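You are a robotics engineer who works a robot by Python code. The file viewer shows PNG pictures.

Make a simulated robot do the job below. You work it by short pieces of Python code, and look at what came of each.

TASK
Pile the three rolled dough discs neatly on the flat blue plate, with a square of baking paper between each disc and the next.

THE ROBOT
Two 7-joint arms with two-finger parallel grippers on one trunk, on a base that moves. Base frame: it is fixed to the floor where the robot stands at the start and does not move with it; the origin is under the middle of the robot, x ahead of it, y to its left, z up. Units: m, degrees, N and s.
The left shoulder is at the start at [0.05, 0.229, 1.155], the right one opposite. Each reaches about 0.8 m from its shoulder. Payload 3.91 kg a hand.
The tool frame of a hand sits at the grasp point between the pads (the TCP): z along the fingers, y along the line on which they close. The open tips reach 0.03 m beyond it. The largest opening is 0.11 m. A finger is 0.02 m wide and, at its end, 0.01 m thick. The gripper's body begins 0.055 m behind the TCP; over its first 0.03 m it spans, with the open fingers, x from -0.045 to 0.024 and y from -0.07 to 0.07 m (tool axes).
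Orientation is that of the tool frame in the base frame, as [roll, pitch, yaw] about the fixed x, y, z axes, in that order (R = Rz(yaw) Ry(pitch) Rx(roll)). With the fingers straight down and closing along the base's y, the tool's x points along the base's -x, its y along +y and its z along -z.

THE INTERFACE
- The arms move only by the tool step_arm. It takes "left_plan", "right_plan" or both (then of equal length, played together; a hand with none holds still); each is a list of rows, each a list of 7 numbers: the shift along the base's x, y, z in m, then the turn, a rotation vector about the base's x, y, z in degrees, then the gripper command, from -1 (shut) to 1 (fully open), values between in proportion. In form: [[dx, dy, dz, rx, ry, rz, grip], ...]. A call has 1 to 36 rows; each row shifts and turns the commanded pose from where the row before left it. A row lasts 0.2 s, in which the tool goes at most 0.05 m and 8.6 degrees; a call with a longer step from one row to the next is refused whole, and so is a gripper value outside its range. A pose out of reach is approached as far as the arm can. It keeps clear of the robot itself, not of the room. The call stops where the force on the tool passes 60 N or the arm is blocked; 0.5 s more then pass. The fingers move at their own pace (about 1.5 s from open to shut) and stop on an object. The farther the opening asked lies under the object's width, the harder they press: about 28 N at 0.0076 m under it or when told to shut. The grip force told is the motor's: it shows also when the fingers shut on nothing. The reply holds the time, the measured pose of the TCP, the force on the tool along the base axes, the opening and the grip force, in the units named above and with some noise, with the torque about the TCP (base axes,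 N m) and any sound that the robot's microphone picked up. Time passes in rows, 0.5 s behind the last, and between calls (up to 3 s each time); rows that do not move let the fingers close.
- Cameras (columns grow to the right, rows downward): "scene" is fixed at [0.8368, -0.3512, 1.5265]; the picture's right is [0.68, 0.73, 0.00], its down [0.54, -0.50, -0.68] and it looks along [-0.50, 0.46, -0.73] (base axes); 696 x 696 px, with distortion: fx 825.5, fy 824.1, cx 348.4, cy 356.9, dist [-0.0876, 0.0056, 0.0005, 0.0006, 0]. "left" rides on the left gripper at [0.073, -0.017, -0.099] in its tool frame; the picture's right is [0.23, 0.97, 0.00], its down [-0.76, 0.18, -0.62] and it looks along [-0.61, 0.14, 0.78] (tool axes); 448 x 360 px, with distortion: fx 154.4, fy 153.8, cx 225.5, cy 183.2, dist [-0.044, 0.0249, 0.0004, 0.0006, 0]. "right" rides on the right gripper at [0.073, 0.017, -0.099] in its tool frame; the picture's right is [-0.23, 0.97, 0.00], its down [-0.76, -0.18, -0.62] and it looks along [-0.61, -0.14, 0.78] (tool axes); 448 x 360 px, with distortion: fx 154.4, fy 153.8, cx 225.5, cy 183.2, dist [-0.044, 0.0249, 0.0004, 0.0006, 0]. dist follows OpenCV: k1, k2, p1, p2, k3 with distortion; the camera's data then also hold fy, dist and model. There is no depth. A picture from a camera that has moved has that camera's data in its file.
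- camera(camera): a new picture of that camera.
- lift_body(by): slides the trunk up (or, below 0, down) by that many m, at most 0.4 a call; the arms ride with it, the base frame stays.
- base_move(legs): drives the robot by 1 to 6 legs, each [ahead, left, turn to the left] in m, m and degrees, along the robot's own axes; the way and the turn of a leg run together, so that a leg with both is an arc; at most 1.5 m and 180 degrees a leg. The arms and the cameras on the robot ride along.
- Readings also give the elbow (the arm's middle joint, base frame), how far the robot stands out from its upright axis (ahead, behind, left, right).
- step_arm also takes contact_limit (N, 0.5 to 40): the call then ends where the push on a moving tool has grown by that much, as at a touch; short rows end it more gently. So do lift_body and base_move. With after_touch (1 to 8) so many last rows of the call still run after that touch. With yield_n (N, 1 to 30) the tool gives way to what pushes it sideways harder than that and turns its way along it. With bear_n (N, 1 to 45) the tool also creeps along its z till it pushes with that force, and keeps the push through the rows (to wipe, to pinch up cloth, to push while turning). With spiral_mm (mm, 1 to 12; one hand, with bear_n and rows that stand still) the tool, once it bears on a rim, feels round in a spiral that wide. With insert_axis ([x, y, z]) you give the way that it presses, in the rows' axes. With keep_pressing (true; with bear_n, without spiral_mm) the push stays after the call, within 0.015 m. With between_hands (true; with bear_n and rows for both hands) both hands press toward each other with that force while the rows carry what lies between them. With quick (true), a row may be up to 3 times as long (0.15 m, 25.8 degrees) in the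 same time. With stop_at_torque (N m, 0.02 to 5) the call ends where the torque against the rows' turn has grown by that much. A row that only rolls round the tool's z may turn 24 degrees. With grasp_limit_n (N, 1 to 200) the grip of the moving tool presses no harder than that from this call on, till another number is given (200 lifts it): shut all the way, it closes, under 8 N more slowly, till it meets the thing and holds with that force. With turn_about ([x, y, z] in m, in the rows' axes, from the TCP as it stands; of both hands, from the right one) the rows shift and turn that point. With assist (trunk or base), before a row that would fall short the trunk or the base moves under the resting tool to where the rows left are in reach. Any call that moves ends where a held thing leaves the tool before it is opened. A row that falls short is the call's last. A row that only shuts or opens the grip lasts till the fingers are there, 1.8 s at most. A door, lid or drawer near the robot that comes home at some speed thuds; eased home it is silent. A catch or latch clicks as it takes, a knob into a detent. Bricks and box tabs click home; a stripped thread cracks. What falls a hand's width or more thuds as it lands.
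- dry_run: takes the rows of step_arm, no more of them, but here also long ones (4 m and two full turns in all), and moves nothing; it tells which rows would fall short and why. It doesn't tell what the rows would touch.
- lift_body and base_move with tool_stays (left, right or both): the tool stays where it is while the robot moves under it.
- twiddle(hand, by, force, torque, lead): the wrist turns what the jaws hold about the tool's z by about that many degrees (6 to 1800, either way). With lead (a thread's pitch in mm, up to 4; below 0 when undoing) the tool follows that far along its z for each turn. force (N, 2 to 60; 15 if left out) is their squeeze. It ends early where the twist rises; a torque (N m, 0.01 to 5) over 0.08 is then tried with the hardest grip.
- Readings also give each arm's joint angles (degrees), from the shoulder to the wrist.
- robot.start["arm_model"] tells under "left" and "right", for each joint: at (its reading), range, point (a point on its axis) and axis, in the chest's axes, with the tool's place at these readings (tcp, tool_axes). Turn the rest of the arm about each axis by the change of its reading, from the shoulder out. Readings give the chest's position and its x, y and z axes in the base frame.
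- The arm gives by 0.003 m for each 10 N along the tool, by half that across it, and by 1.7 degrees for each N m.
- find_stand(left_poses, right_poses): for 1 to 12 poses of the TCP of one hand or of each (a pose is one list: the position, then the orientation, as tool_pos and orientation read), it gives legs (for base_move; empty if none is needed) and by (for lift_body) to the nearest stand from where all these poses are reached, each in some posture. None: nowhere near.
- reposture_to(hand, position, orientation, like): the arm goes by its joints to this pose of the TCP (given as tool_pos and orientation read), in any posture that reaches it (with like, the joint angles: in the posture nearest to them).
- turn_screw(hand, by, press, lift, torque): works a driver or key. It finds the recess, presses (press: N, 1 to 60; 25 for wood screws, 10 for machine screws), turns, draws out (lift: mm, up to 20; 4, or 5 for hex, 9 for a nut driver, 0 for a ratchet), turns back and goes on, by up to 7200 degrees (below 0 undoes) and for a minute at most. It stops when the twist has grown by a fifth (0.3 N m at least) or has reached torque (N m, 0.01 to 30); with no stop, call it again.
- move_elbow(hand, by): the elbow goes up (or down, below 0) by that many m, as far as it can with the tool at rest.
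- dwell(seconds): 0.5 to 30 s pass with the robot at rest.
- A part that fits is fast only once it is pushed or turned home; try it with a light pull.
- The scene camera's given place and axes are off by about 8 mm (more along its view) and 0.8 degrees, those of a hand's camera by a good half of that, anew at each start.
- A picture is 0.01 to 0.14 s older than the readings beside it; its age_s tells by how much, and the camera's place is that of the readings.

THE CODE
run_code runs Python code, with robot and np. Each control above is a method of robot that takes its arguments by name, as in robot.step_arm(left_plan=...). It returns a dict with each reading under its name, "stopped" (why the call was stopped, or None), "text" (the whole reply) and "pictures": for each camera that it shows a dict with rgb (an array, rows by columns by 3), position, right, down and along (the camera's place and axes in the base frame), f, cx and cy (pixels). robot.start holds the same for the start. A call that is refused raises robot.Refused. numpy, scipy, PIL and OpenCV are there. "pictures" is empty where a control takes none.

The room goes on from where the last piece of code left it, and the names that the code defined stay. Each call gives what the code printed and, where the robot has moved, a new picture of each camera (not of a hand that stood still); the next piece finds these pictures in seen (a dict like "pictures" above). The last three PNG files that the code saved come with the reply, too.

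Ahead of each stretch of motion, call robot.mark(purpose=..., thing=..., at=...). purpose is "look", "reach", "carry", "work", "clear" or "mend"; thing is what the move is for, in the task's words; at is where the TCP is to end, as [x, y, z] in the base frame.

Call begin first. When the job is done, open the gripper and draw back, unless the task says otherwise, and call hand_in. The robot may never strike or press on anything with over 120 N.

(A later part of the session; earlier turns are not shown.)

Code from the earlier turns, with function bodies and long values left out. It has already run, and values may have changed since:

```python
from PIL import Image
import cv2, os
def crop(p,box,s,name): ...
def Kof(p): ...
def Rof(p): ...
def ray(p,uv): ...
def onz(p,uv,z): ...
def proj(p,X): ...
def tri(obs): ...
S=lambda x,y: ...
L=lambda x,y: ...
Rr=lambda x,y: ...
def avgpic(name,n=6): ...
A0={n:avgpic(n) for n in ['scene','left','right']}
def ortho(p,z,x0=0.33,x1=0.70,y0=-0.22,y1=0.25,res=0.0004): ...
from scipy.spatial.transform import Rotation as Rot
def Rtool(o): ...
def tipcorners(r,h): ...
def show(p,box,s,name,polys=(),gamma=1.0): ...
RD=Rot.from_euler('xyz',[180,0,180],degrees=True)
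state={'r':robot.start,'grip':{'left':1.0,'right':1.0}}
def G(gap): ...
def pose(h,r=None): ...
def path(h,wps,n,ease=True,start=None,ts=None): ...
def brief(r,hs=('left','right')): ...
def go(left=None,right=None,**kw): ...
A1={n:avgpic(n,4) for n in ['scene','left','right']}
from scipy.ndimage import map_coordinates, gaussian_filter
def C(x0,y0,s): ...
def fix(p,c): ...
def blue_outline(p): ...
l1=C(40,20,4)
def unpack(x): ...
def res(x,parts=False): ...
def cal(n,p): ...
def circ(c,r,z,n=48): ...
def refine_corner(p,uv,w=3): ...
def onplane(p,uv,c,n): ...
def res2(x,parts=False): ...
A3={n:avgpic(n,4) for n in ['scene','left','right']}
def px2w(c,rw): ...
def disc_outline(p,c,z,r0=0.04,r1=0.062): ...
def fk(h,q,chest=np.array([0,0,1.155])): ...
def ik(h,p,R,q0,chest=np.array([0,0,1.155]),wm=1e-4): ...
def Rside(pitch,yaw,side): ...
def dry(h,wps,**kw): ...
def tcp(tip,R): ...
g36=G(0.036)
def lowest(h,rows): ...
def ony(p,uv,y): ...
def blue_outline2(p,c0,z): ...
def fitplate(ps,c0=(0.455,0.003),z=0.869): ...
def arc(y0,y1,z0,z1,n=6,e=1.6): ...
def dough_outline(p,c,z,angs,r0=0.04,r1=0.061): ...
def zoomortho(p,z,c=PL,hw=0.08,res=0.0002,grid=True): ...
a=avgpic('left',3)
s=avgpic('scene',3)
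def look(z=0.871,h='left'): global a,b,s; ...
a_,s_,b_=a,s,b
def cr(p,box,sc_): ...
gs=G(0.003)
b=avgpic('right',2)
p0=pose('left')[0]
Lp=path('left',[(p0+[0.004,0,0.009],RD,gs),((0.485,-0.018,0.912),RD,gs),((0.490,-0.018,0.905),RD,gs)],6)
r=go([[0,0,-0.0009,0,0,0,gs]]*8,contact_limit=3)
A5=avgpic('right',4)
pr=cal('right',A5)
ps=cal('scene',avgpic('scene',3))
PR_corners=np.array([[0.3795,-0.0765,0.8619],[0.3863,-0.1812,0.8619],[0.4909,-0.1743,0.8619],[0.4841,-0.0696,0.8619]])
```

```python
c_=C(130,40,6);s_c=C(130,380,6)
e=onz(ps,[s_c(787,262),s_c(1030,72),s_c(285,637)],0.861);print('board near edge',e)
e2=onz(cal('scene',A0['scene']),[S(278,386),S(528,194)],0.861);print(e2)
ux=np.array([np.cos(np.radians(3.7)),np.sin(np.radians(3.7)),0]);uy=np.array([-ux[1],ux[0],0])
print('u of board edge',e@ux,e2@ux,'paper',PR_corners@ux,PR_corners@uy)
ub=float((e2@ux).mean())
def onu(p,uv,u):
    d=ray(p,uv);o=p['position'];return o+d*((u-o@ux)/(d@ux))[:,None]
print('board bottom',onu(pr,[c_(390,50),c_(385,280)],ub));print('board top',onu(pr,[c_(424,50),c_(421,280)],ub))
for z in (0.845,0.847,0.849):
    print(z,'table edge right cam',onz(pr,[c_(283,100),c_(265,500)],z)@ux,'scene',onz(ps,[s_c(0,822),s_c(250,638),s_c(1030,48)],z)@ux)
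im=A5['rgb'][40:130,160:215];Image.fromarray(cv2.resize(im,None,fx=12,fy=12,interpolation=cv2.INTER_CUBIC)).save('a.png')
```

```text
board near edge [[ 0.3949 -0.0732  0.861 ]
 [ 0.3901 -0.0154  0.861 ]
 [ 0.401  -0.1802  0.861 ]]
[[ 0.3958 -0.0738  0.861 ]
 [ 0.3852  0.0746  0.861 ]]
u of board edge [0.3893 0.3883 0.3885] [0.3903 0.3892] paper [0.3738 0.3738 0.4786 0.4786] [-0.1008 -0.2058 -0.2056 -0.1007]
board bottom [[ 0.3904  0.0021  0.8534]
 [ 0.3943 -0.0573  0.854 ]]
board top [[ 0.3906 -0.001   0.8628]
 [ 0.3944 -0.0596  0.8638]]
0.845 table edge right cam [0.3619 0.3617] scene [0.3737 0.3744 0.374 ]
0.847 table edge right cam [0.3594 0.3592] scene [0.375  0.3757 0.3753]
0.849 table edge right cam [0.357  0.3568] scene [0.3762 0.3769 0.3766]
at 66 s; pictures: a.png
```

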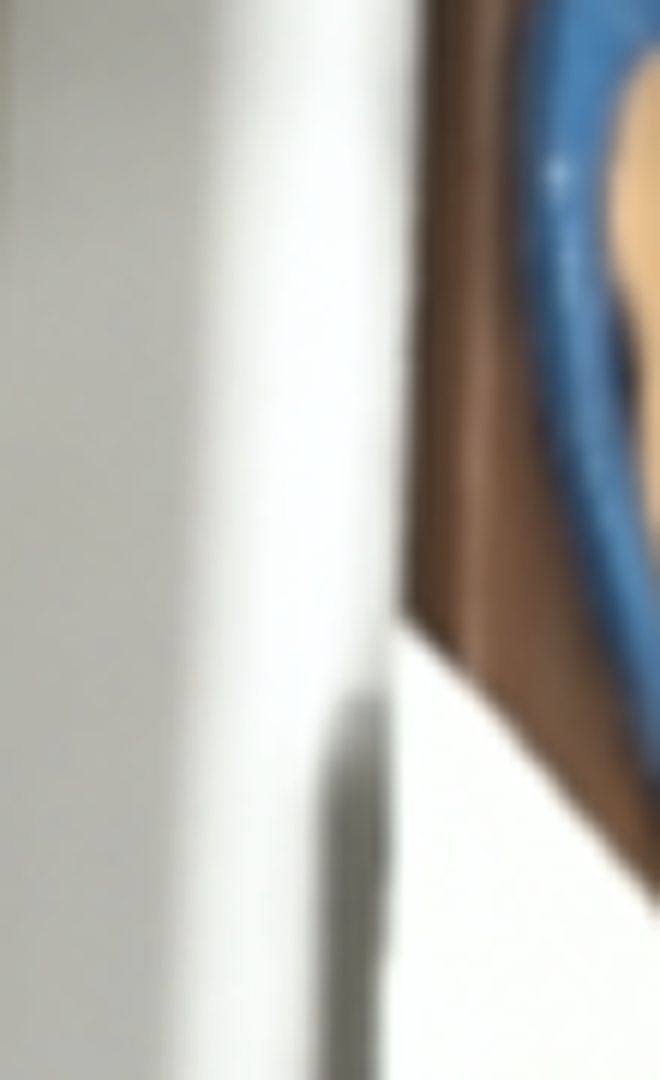

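```python
s0p=cal('scene',A0['scene'])
print('stain',tri([(s0p,(503,637)),(cal('left',A1['left']),l1(460,722))]))
# board's right side in the scene picture: profile across it
def profile(p,X):
    uv=proj(p,X);return map_coordinates(p['rgb'].astype(float).mean(2),[uv[:,1],uv[:,0]],order=1)
vb=np.array([0.6563,-0.1659,0])@uy
zs=np.arange(0.842,0.868,0.001)
print('right side v',vb)
pro=np.mean([profile(s0p,(u*ux+vb*uy)[None]+np.outer(zs,[0,0,1])) for u in np.linspace(0.41,0.47,12)],0);print(np.c_[zs,pro].round(3).tolist())
ubf=np.array([0.6563,-0.1659,0])@ux
pro=np.mean([profile(s0p,(ubf*ux+v*uy)[None]+np.outer(zs,[0,0,1])) for v in np.linspace(-0.15,0.1,12)],0);print(np.c_[zs,pro].round(3).tolist())
# table edge seen from straight above by the left camera
for nm,p in (('l0',cal('left',A0['left'])),('l3',cal('left',A3['left']))):
    us=np.arange(0.362,0.396,0.001)
    print(nm,p['position']@ux)
    pro=np.mean([profile(p,np.outer(us,ux)+v*uy+[0,0,0.85]) for v in np.linspace(0.0,0.035,8)],0);print(np.c_[us,pro].round(3).tolist())
show(A0['scene'],(330,610,420,690),12,'a.png',[],0.7)
show(A3['left'],(130,0,260,90),10,'b.png',[],1.2)
```

```text
stain (array([ 0.7086, -0.0584,  0.8491]), [array([ 0.2, -0.1]), array([-0.1, -0.1])])
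right side v -0.2079067549777708
[[0.842, 121.879], [0.843, 117.235], [0.844, 106.899], [0.845, 90.691], [0.846, 75.268], [0.847, 61.856], [0.848, 51.808], [0.849, 47.667], [0.85, 45.765], [0.851, 44.776], [0.852, 43.476], [0.853, 42.28], [0.854, 42.991], [0.855, 46.021], [0.856, 50.867], [0.857, 56.634], [0.858, 63.435], [0.859, 71.407], [0.86, 81.004], [0.861, 91.243], [0.862, 99.854], [0.863, 102.979], [0.864, 100.405], [0.865, 97.003], [0.866, 96.37], [0.867, 103.294], [0.868, 122.941]]
[[0.842, 44.012], [0.843, 41.059], [0.844, 39.23], [0.845, 37.25], [0.846, 35.266], [0.847, 33.158], [0.848, 31.261], [0.849, 30.592], [0.85, 30.574], [0.851, 32.644], [0.852, 35.702], [0.853, 38.996], [0.854, 41.862], [0.855, 45.474], [0.856, 51.053], [0.857, 56.915], [0.858, 64.562], [0.859, 73.084], [0.86, 81.234], [0.861, 86.788], [0.862, 91.159], [0.863, 92.374], [0.864, 92.657], [0.865, 92.059], [0.866, 91.637], [0.867, 91.315], [0.868, 91.001]]
l0 0.38180966443545017
[[0.362, 101.762], [0.363, 101.433], [0.364, 101.31], [0.365, 101.227], [0.366, 101.022], [0.367, 100.587], [0.368, 99.857], [0.369, 99.291], [0.37, 104.275], [0.371, 124.493], [0.372, 150.568], [0.373, 168.233], [0.374, 180.974], [0.375, 191.627], [0.376, 199.267], [0.377, 202.843], [0.378, 204.527], [0.379, 205.236], [0.38, 206.216], [0.381, 207.827], [0.382, 208.92], [0.383, 205.429], [0.384, 196.838], [0.385, 188.765], [0.386, 181.903], [0.387, 172.009], [0.388, 142.954], [0.389, 102.163], [0.39, 79.857], [0.391, 77.929], [0.392, 76.791], [0.393, 74.506], [0.394, 73.716], [0.395, 73.65], [0.396, 73.817]]
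l3 0.3805431067246455
[[0.362, 71.577], [0.363, 69.912], [0.364, 69.934], [0.365, 70.991], [0.366, 70.959], [0.367, 70.203], [0.368, 69.348], [0.369, 83.55], [0.37, 155.041], [0.371, 165.285], [0.372, 179.118], [0.373, 192.096], [0.374, 197.817], [0.375, 200.443], [0.376, 202.128], [0.377, 203.684], [0.378, 204.59], [0.379, 209.765], [0.38, 225.534], [0.381, 214.433], [0.382, 192.27], [0.383, 181.699], [0.384, 170.34], [0.385, 166.365], [0.386, 116.478], [0.387, 59.092], [0.388, 75.794], [0.389, 87.82], [0.39, 74.137], [0.391, 73.154], [0.392, 72.99], [0.393, 72.326], [0.394, 71.784], [0.395, 71.504], [0.396, 70.402]]
at 66 s; pictures: a.png, b.png
```

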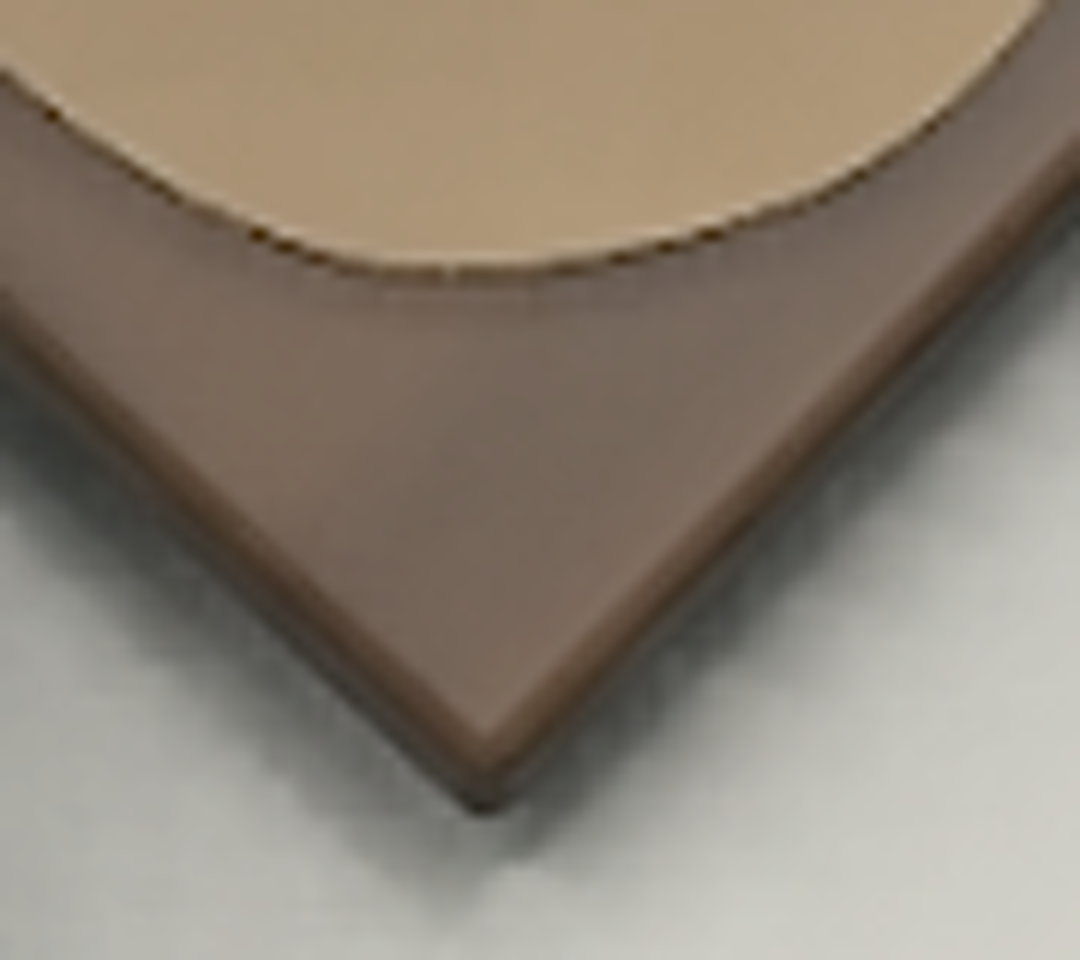

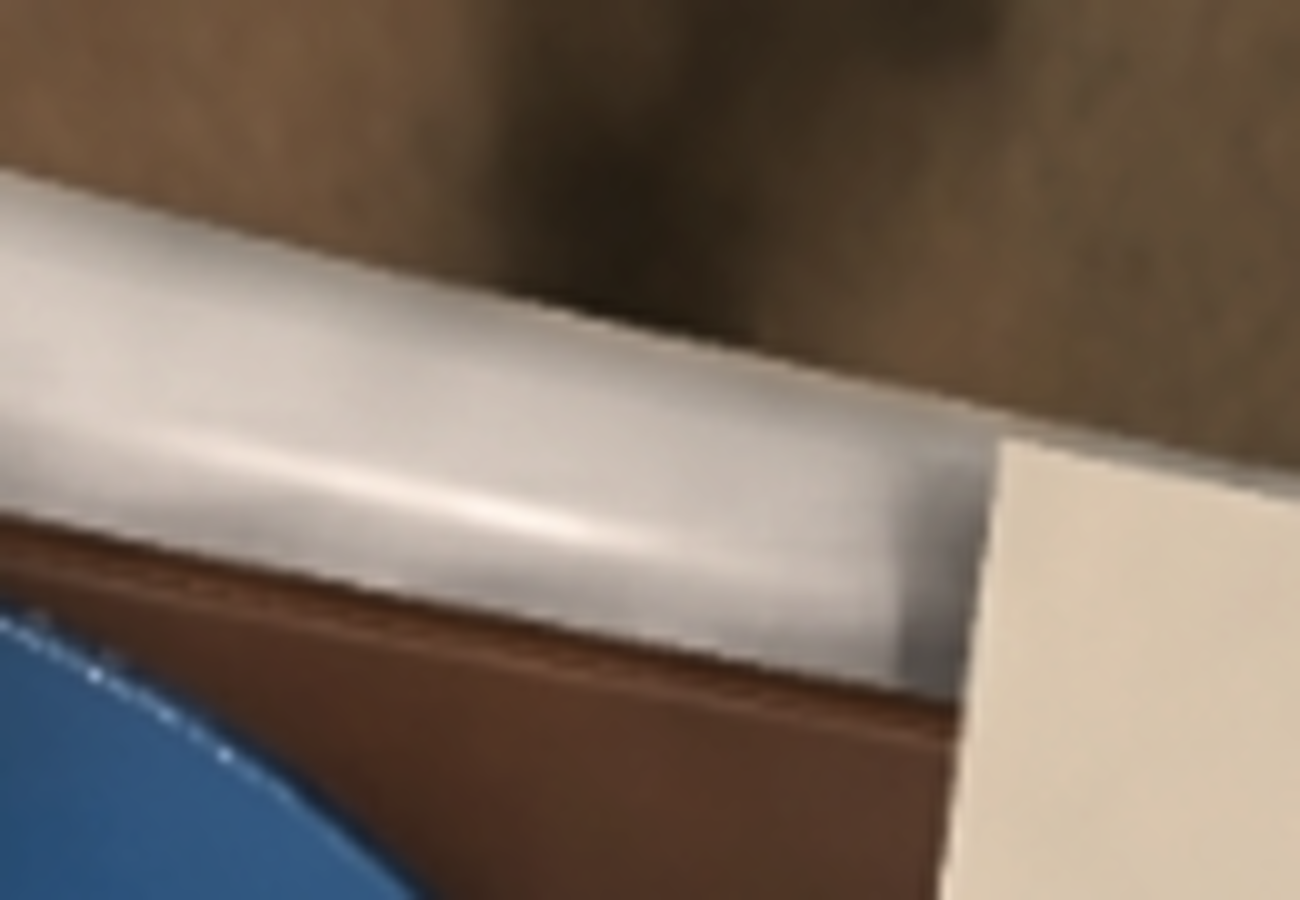

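```python
def UV(u,v,z): return u*ux+v*uy+np.array([0,0,z])
def Rpaper(tilt,yaw=48.7,side=1): return Rot.from_rotvec(uy*np.radians(tilt))*Rside(0,yaw,side)
gp=0.024
Rq=Rpaper(7)
lead=np.array([-0.01,-gp/2,0.03])
vmid=-0.1533
pre=UV(0.364,vmid-0.008,0.8597)-Rq.apply(lead)
print(pre,Rq.as_euler('xyz',degrees=True))
p0=pose('left')[0]
Lp=path('left',[(p0+[0.004,0.001,0.014],RD,gs),((0.54,0.025,0.94),RD,G(0.02)),((0.578,0.045,0.945),RD,g36)],9)
Rp=path('right',[(pre+[-0.012,-0.012,0.02],Rpaper(10),G(gp)),(pre,Rq,G(gp))],9)
print(lowest('right',Rp))
t=robot.dry_run(left_plan=Lp,right_plan=Rp)['text'];print(t)
if t.startswith('every'):
    robot.mark(purpose='reach',thing='first square of baking paper',at=(UV(0.3855,vmid,0.8597)-Rq.apply(lead)).round(4).tolist())
    r=go(Lp,Rp);print(r['right_joint angles'],r['right_elbow'])
    def leadpos(h='right',ld=None):
        p,R=pose(h);X=p+R.apply(lead if ld is None else ld);return np.array([X@ux,X@uy,X[2]])
    print(leadpos())
    pr=cal('right',avgpic('right',4));ps=cal('scene',avgpic('scene',3))
    show(pr,(160,70,280,210),8,'a.png',[PR_corners]+list(tipcorners(state['r'],'right')),1.6)
    show(ps,(130,400,290,540),7,'b.png',[PR_corners]+list(tipcorners(state['r'],'right')),1.0)
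    show(ps,(280,350,440,480),7,'c.png',[],0.8)
```

```text
[ 0.348  -0.1533  0.8751] [ 94.9621  -4.9436 138.4857]
[np.float64(0.884), np.float64(0.881), np.float64(0.936), np.float64(0.931), np.float64(0.925), np.float64(0.919), np.float64(0.852), np.float64(0.846), np.float64(0.842)]
every row is in reach
t 67.9 stopped None
  left [0.5784, 0.0447, 0.9446] [-179.7, 0.0, 180.0] F [0.3, 0.4, 0.2] M [0.01, 0.0, 0.02] gap 0.0384 0.0
  right [0.3477, -0.1526, 0.8764] [94.9, -5.1, 138.7] F [-0.8, -0.2, -0.2] M [0.02, 0.03, 0.01] gap 0.0244 0.1
[-28.9, 32.2, -4.7, 123.1, -71.6, 28.8, -169.8] [-0.0597, -0.3941, 0.9205]
[ 0.3637 -0.1604  0.861 ]
at 68 s; pictures: scene, right, left, a.png, b.png, c.png
```

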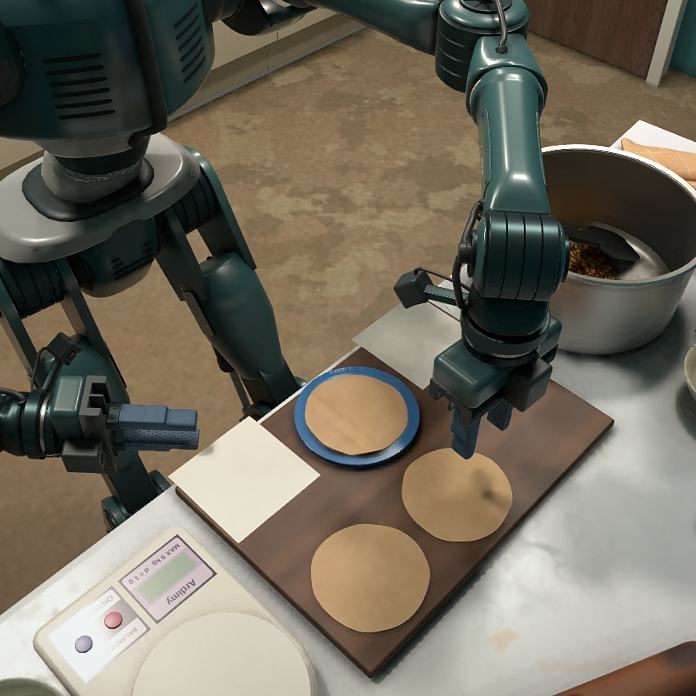

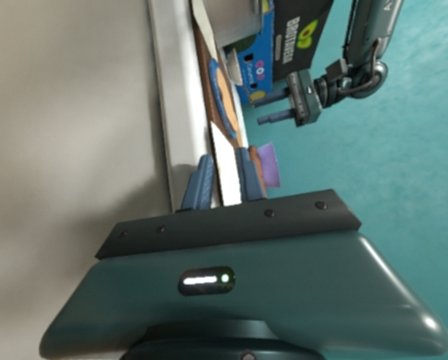

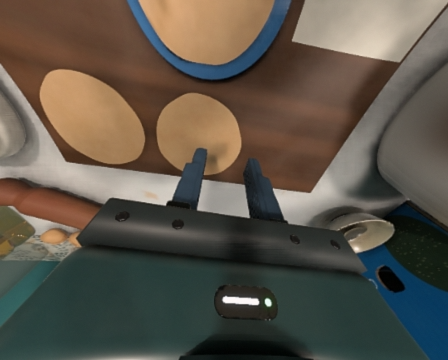

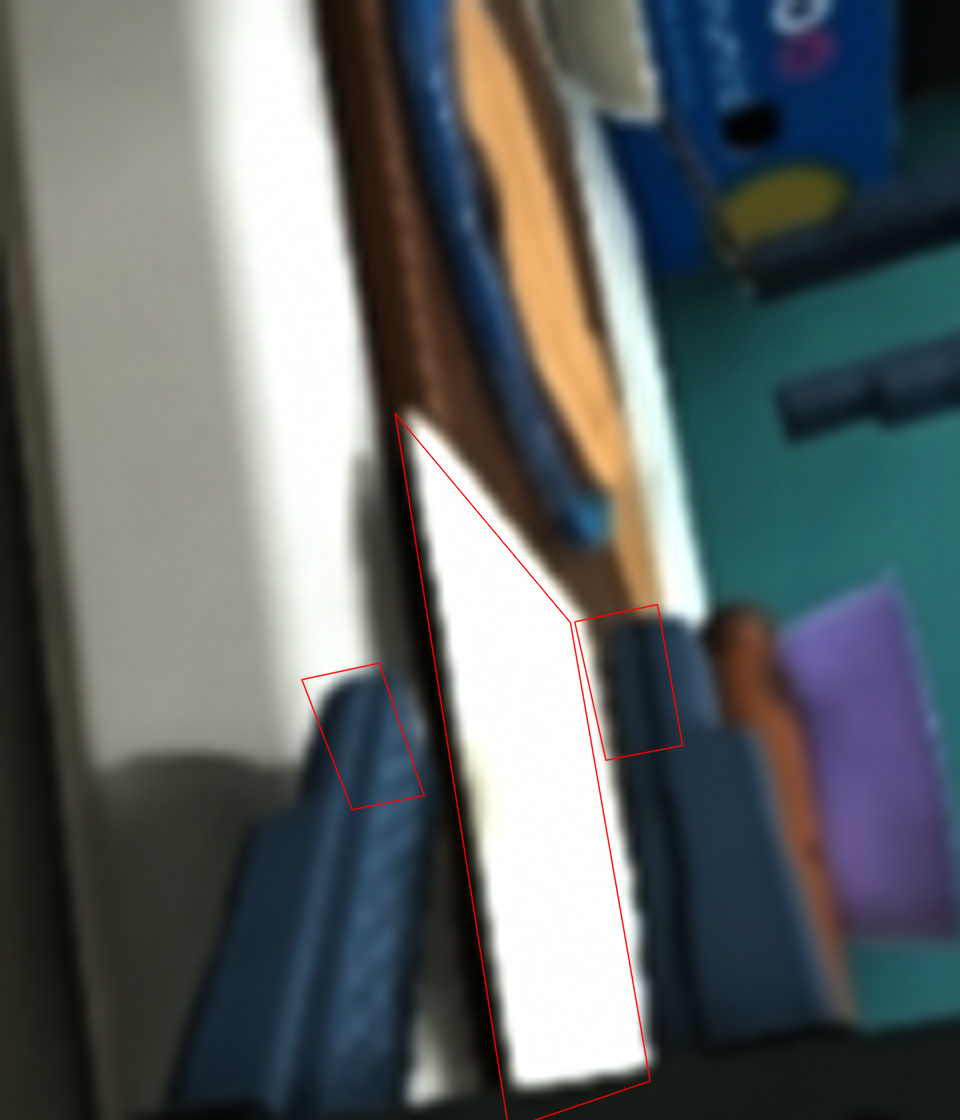

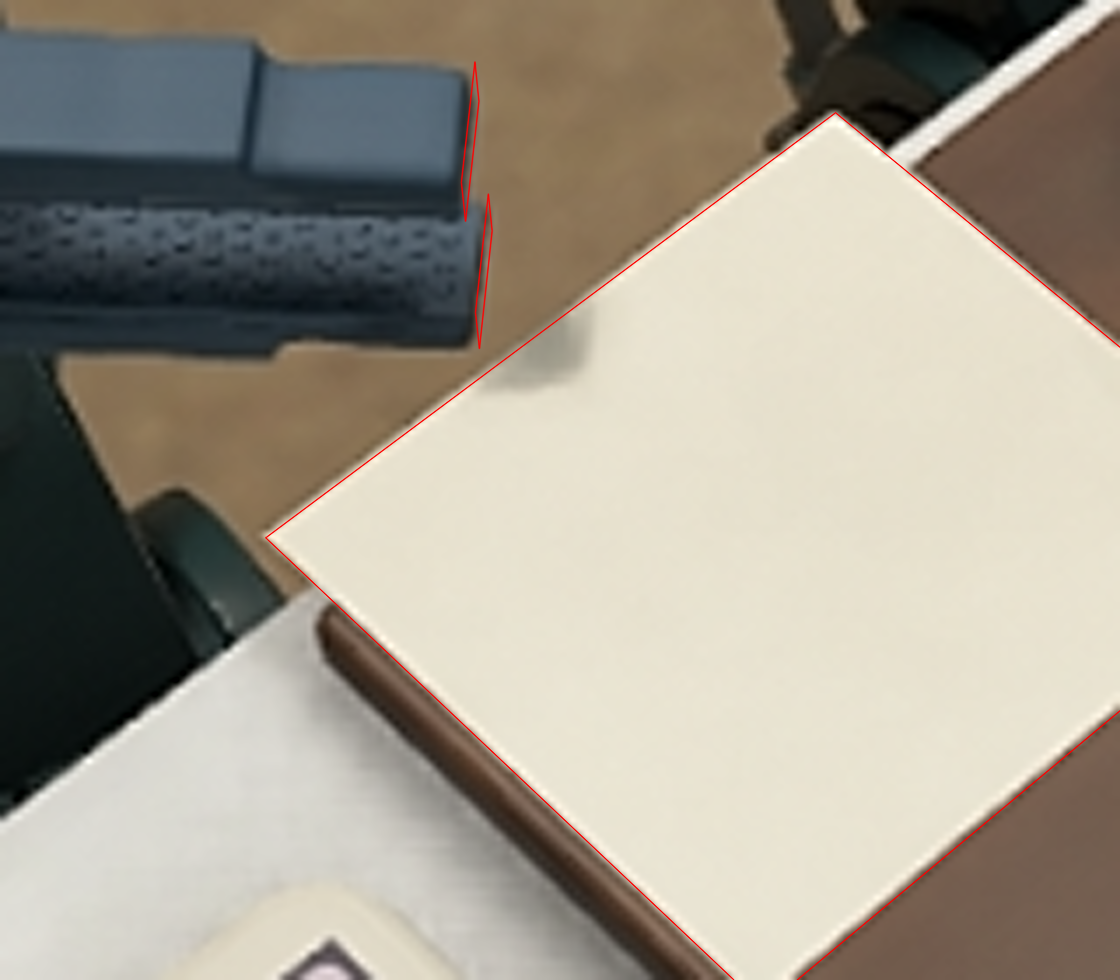

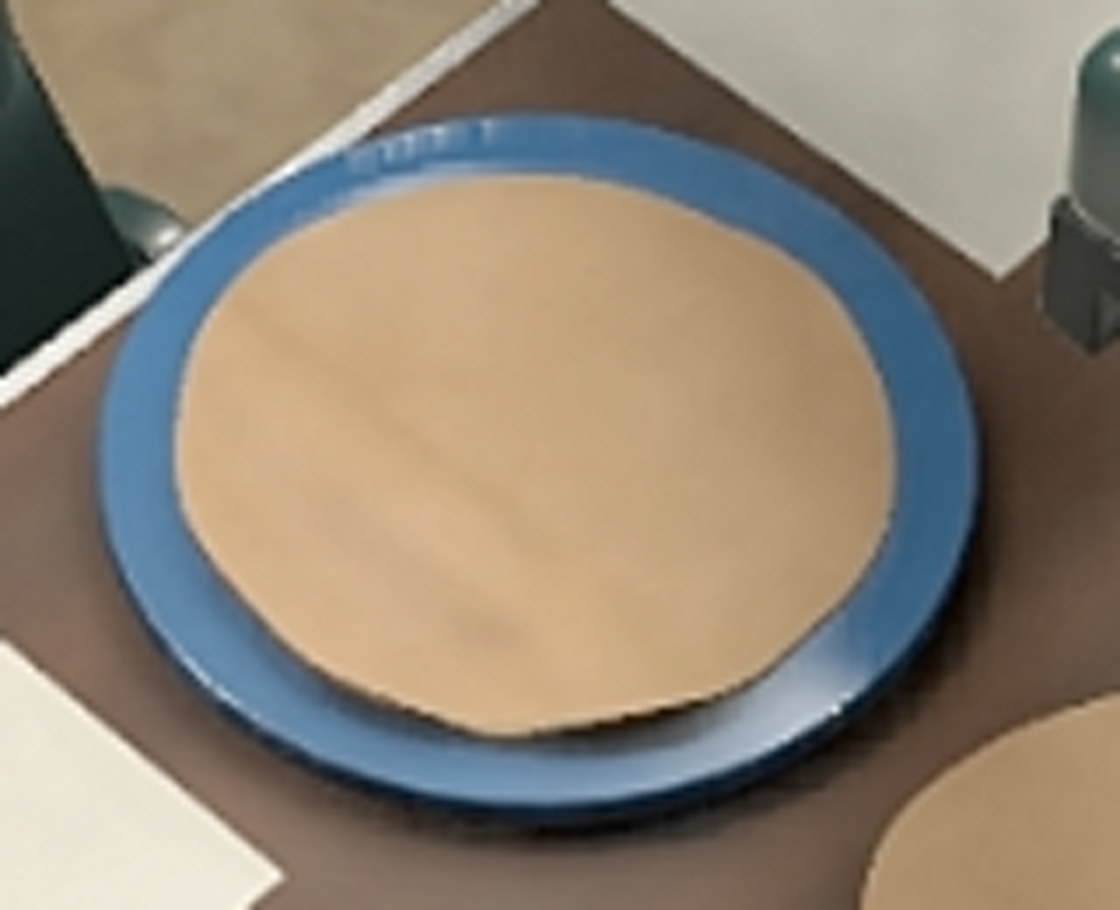

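```python
g_=G(gp)
def row(du,dv,dz,g,rv=(0,0,0)): return list(map(float,np.r_[UV(du,dv,dz),rv,g]))
rows=[row(0.002,0.001,-0.001,g_),row(0.003,0.001,-0.0004,g_)]+[row(0.003,0.001,0,g_)]*3
print(robot.dry_run(right_plan=rows)['text'])
r=go(right=rows,contact_limit=3);print(leadpos())
def lookR():
    global pr,ps
    pr=cal('right',avgpic('right',4));ps=cal('scene',avgpic('scene',3))
    show(pr,(160,70,280,210),8,'a.png',[],1.6)
    show(ps,(150,400,330,550),7,'b.png',[PR_corners],1.0)
lookR()
```

```text
every row is in reach
t 69.4 stopped stopped in row 5 (right hand): the force on the tool changed by as much as was asked; the commanded pose now lies on the row's line, as far along as the tool got
  right [0.3547, -0.149, 0.8748] [94.9, -5.1, 138.7] F [-1.2, 0.2, 0.5] M [0.01, -0.02, -0.01] gap 0.0244 0.0
[ 0.3709 -0.1573  0.8594]
at 69 s; pictures: scene, right, a.png, b.png
```

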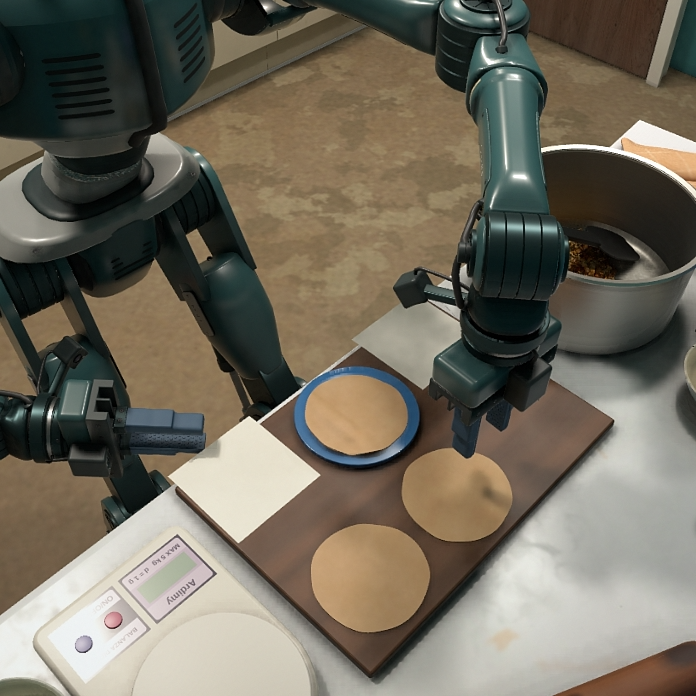

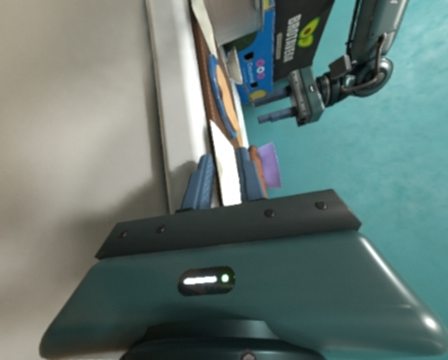

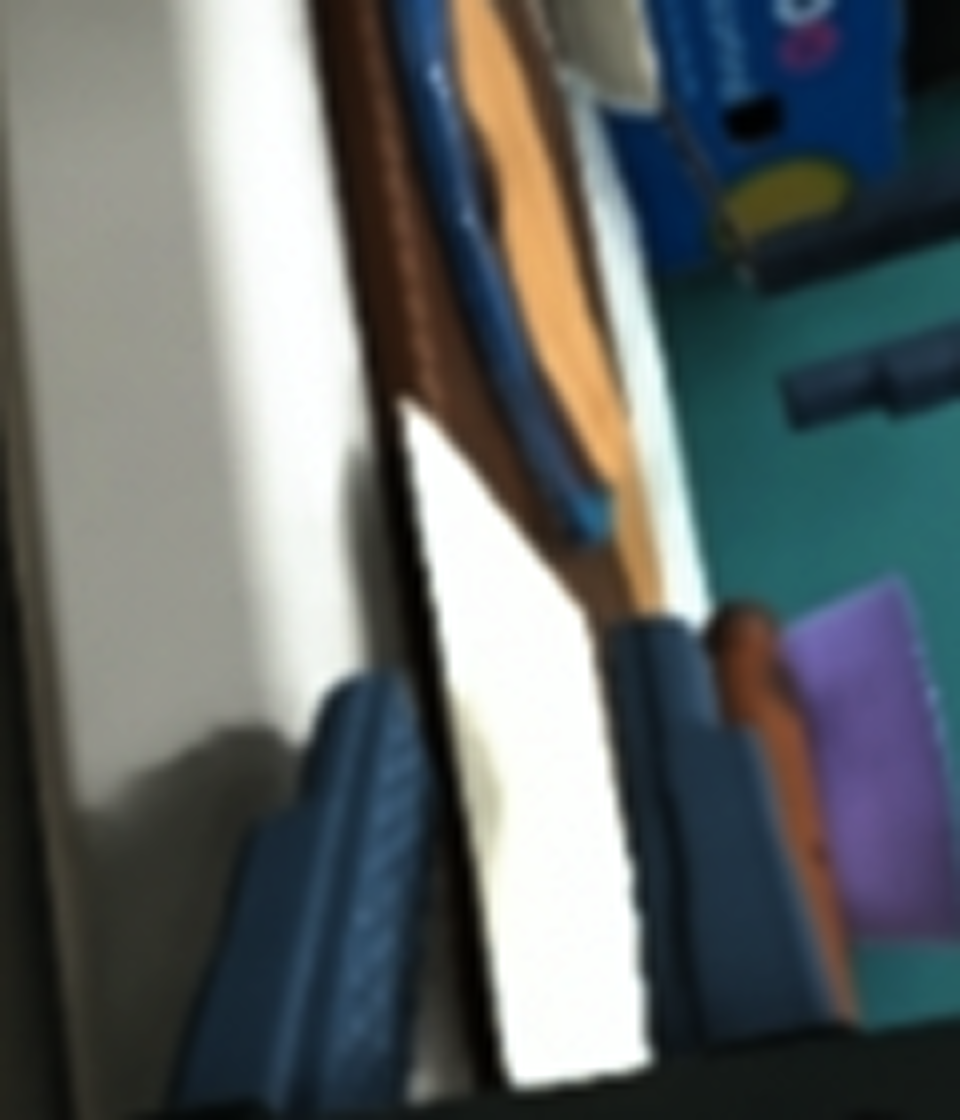

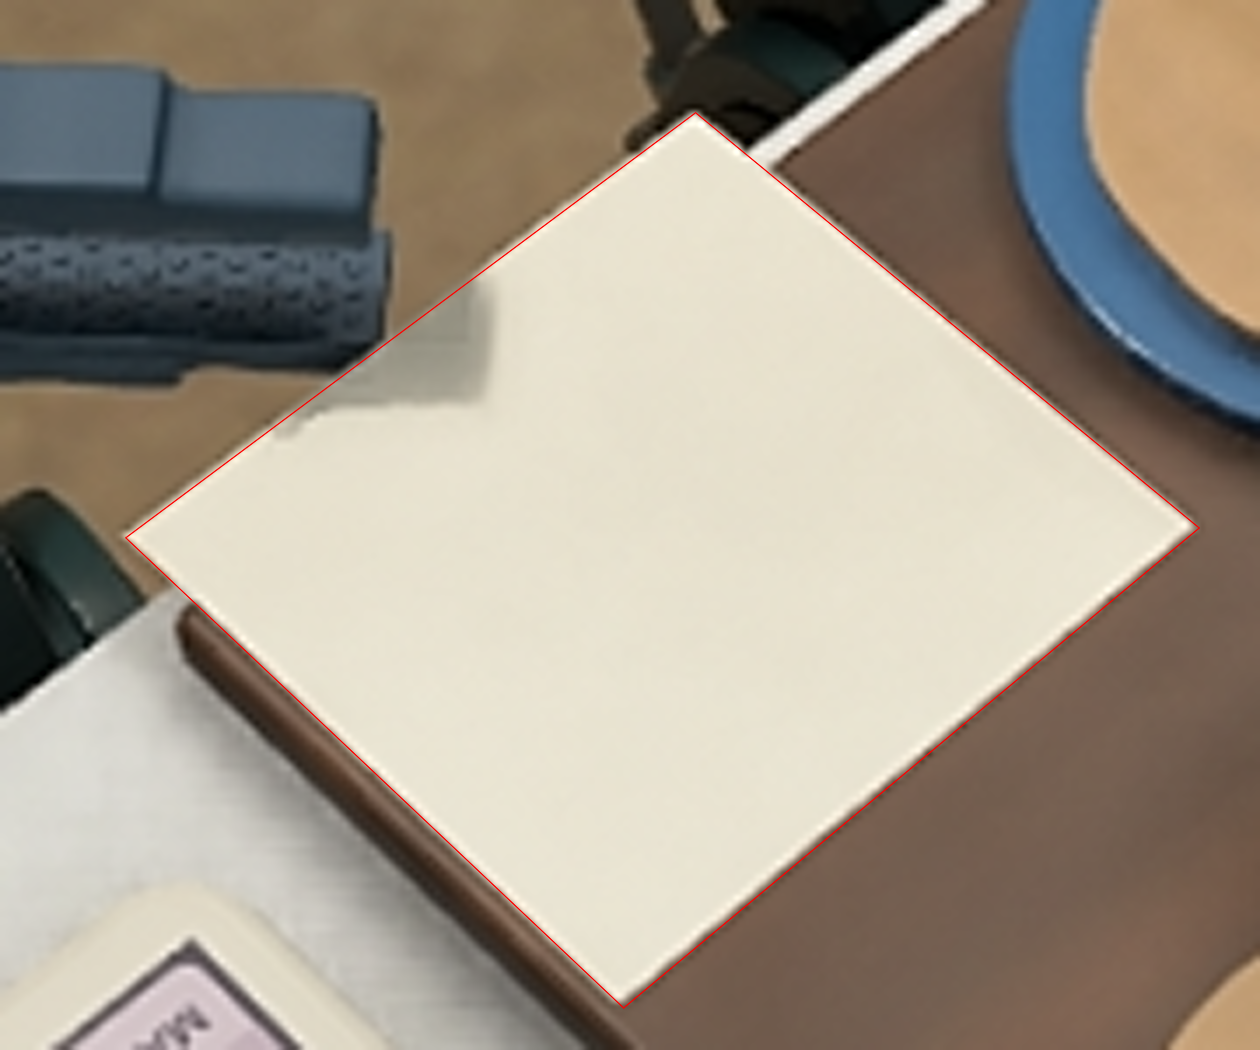

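```python
rows=[row(-0.0007,0,0.001,g_),row(0.001,0.0003,0,g_)]+[row(0.002,0.0007,0,g_)]*3
r=go(right=rows,contact_limit=3);print(leadpos());lookR()
```

```text
t 70.7 stopped stopped in row 4 (right hand): the force on the tool changed by as much as was asked; the commanded pose now lies on the row's line, as far along as the tool got
  right [0.3547, -0.149, 0.8748] [94.9, -5.1, 138.7] F [-1.0, -1.6, 0.0] M [-0.04, 0.02, -0.02] gap 0.0244 0.1
[ 0.3709 -0.1573  0.8594]
at 71 s; pictures: scene, a.png, b.png
```

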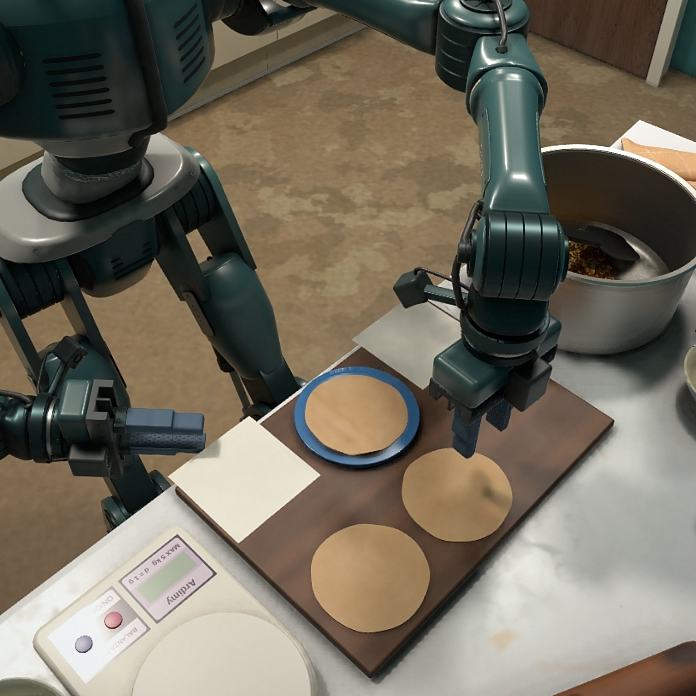

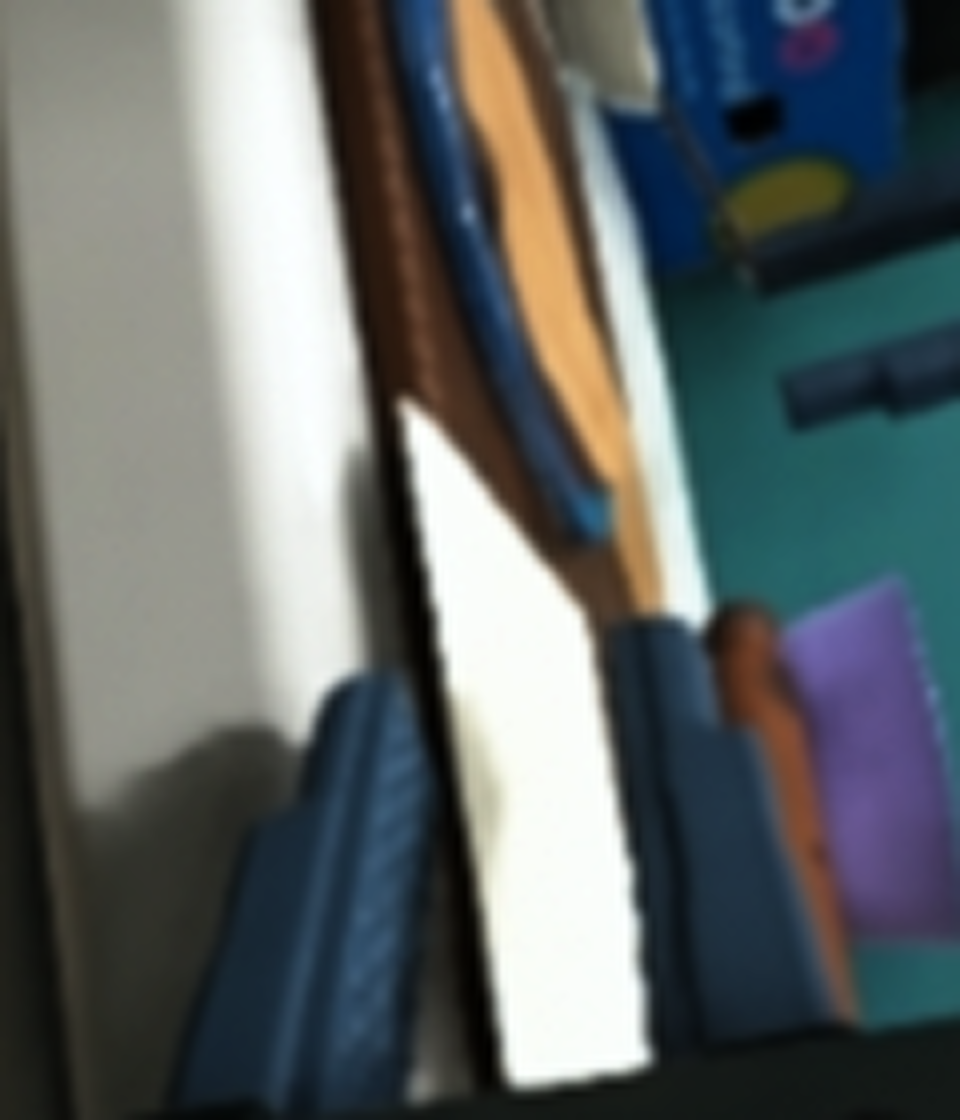

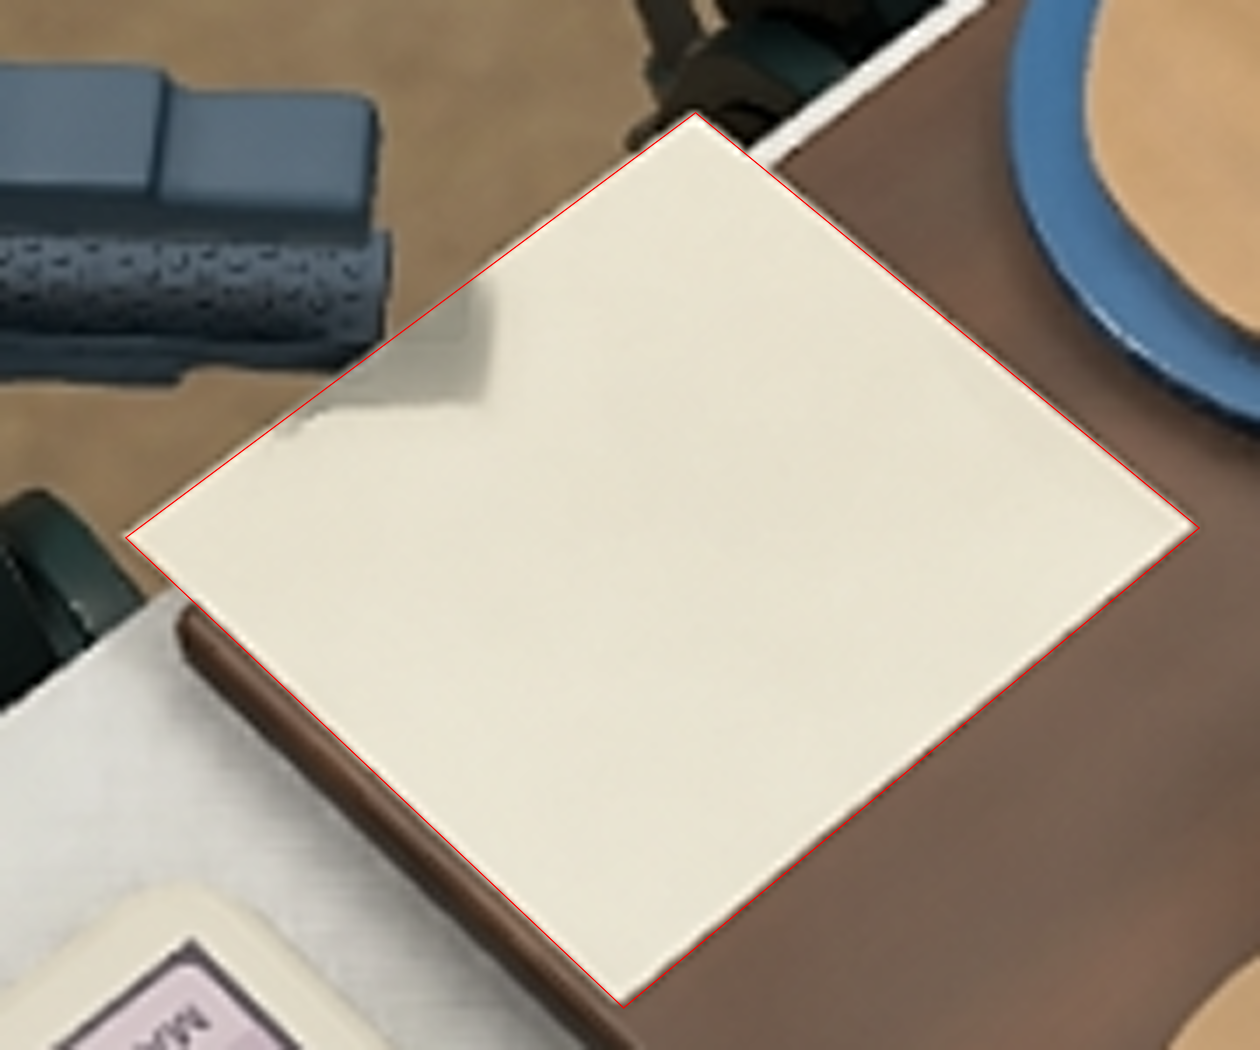

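```python
rows=[row(-0.0025,0,0.0003,g_),row(0,0,0,g_)]
r=go(right=rows);print(leadpos());lookR()
```

```text
t 71.2 stopped None
  right [0.3525, -0.152, 0.8749] [94.9, -5.1, 138.7] F [0.4, -0.1, -0.2] M [-0.01, -0.01, 0.01] gap 0.0244 0.2
[ 0.3685 -0.1602  0.8595]
at 71 s; pictures: scene, a.png, b.png
```

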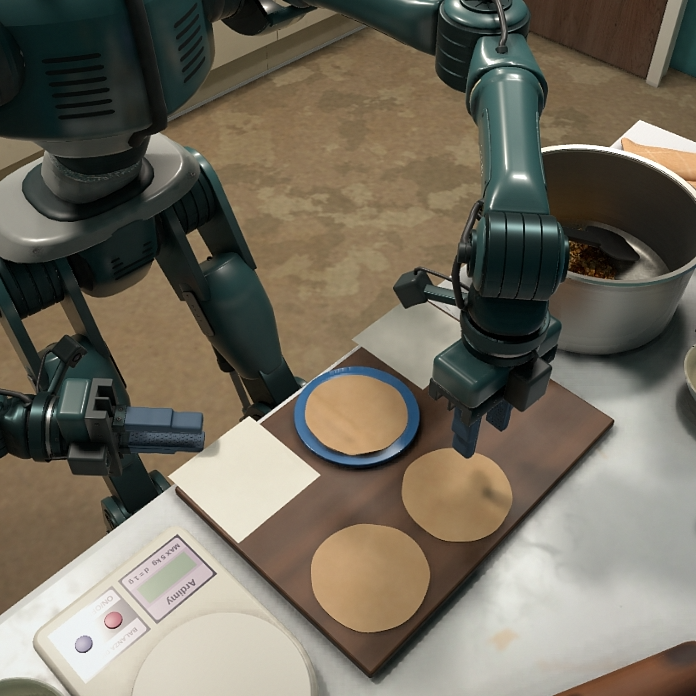

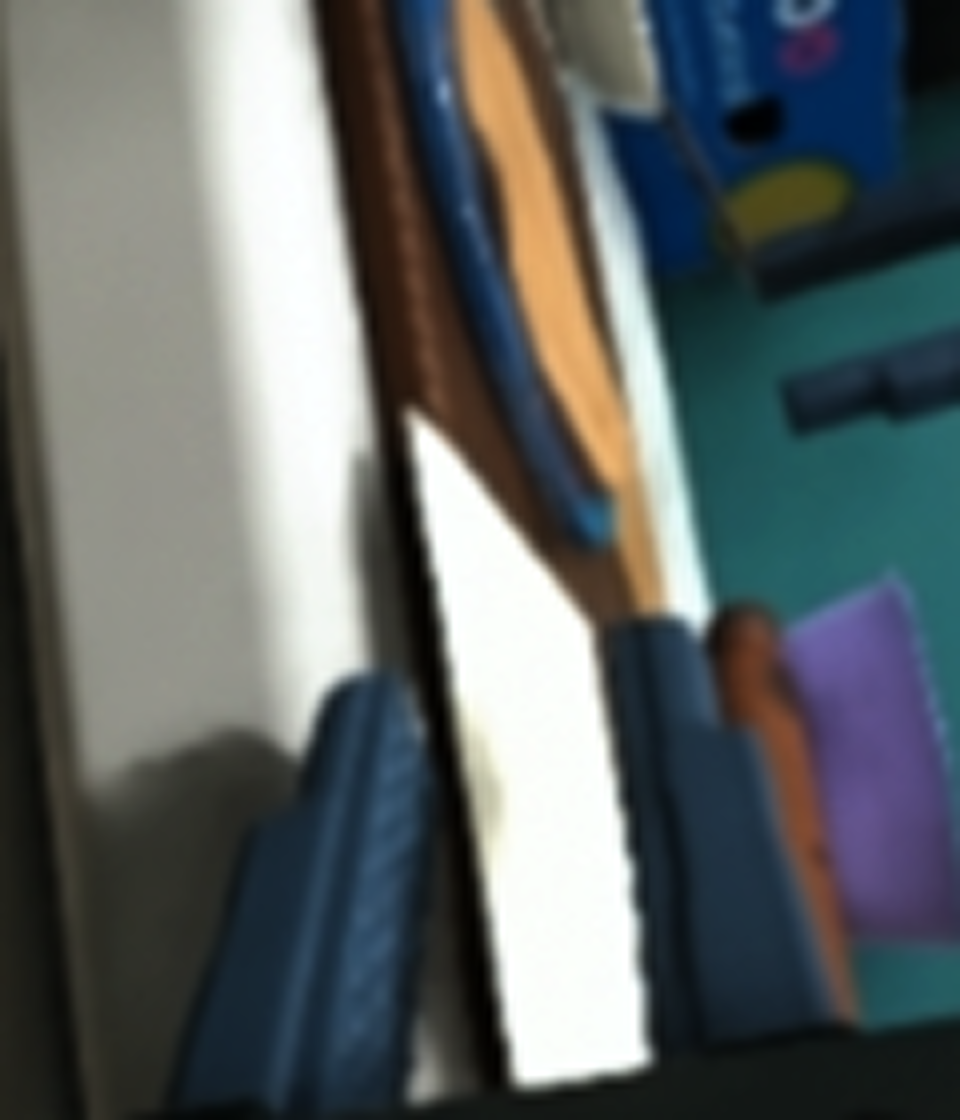

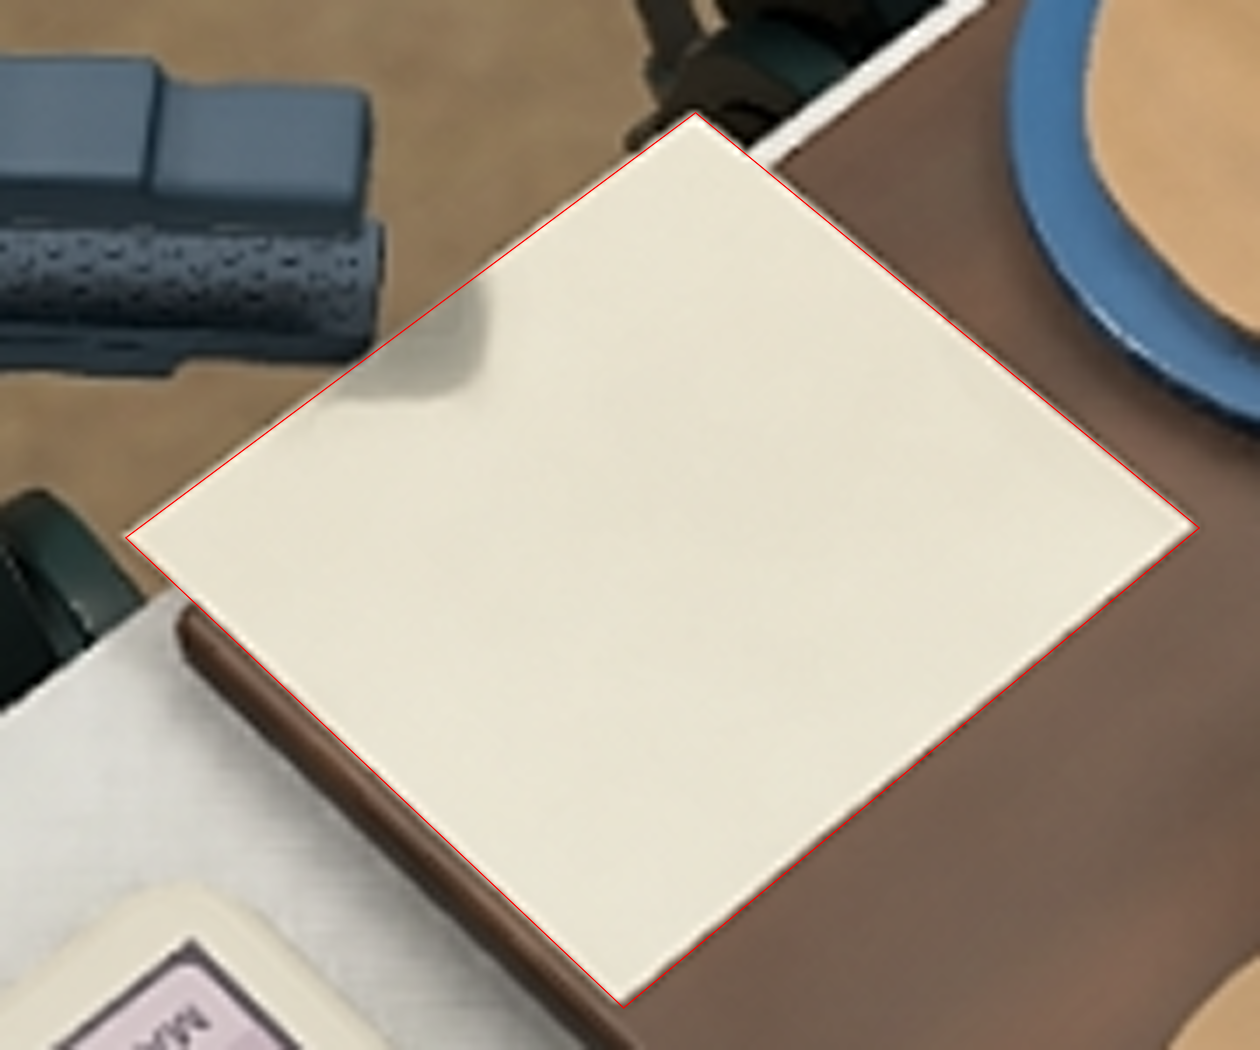

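```python
rows=[row(0,0,0.0012,g_),row(0.001,0.0003,0,g_)]+[row(0.002,0.0005,0,g_)]*4
r=go(right=rows,contact_limit=3);print(leadpos());lookR()
```

```text
t 72.8 stopped None
  right [0.361, -0.1472, 0.8779] [94.9, -5.1, 138.7] F [-0.4, 1.8, 0.2] M [-0.02, 0.01, 0.02] gap 0.0244 0.1
[ 0.3773 -0.1559  0.8625]
at 73 s; pictures: scene, right, a.png, b.png
```

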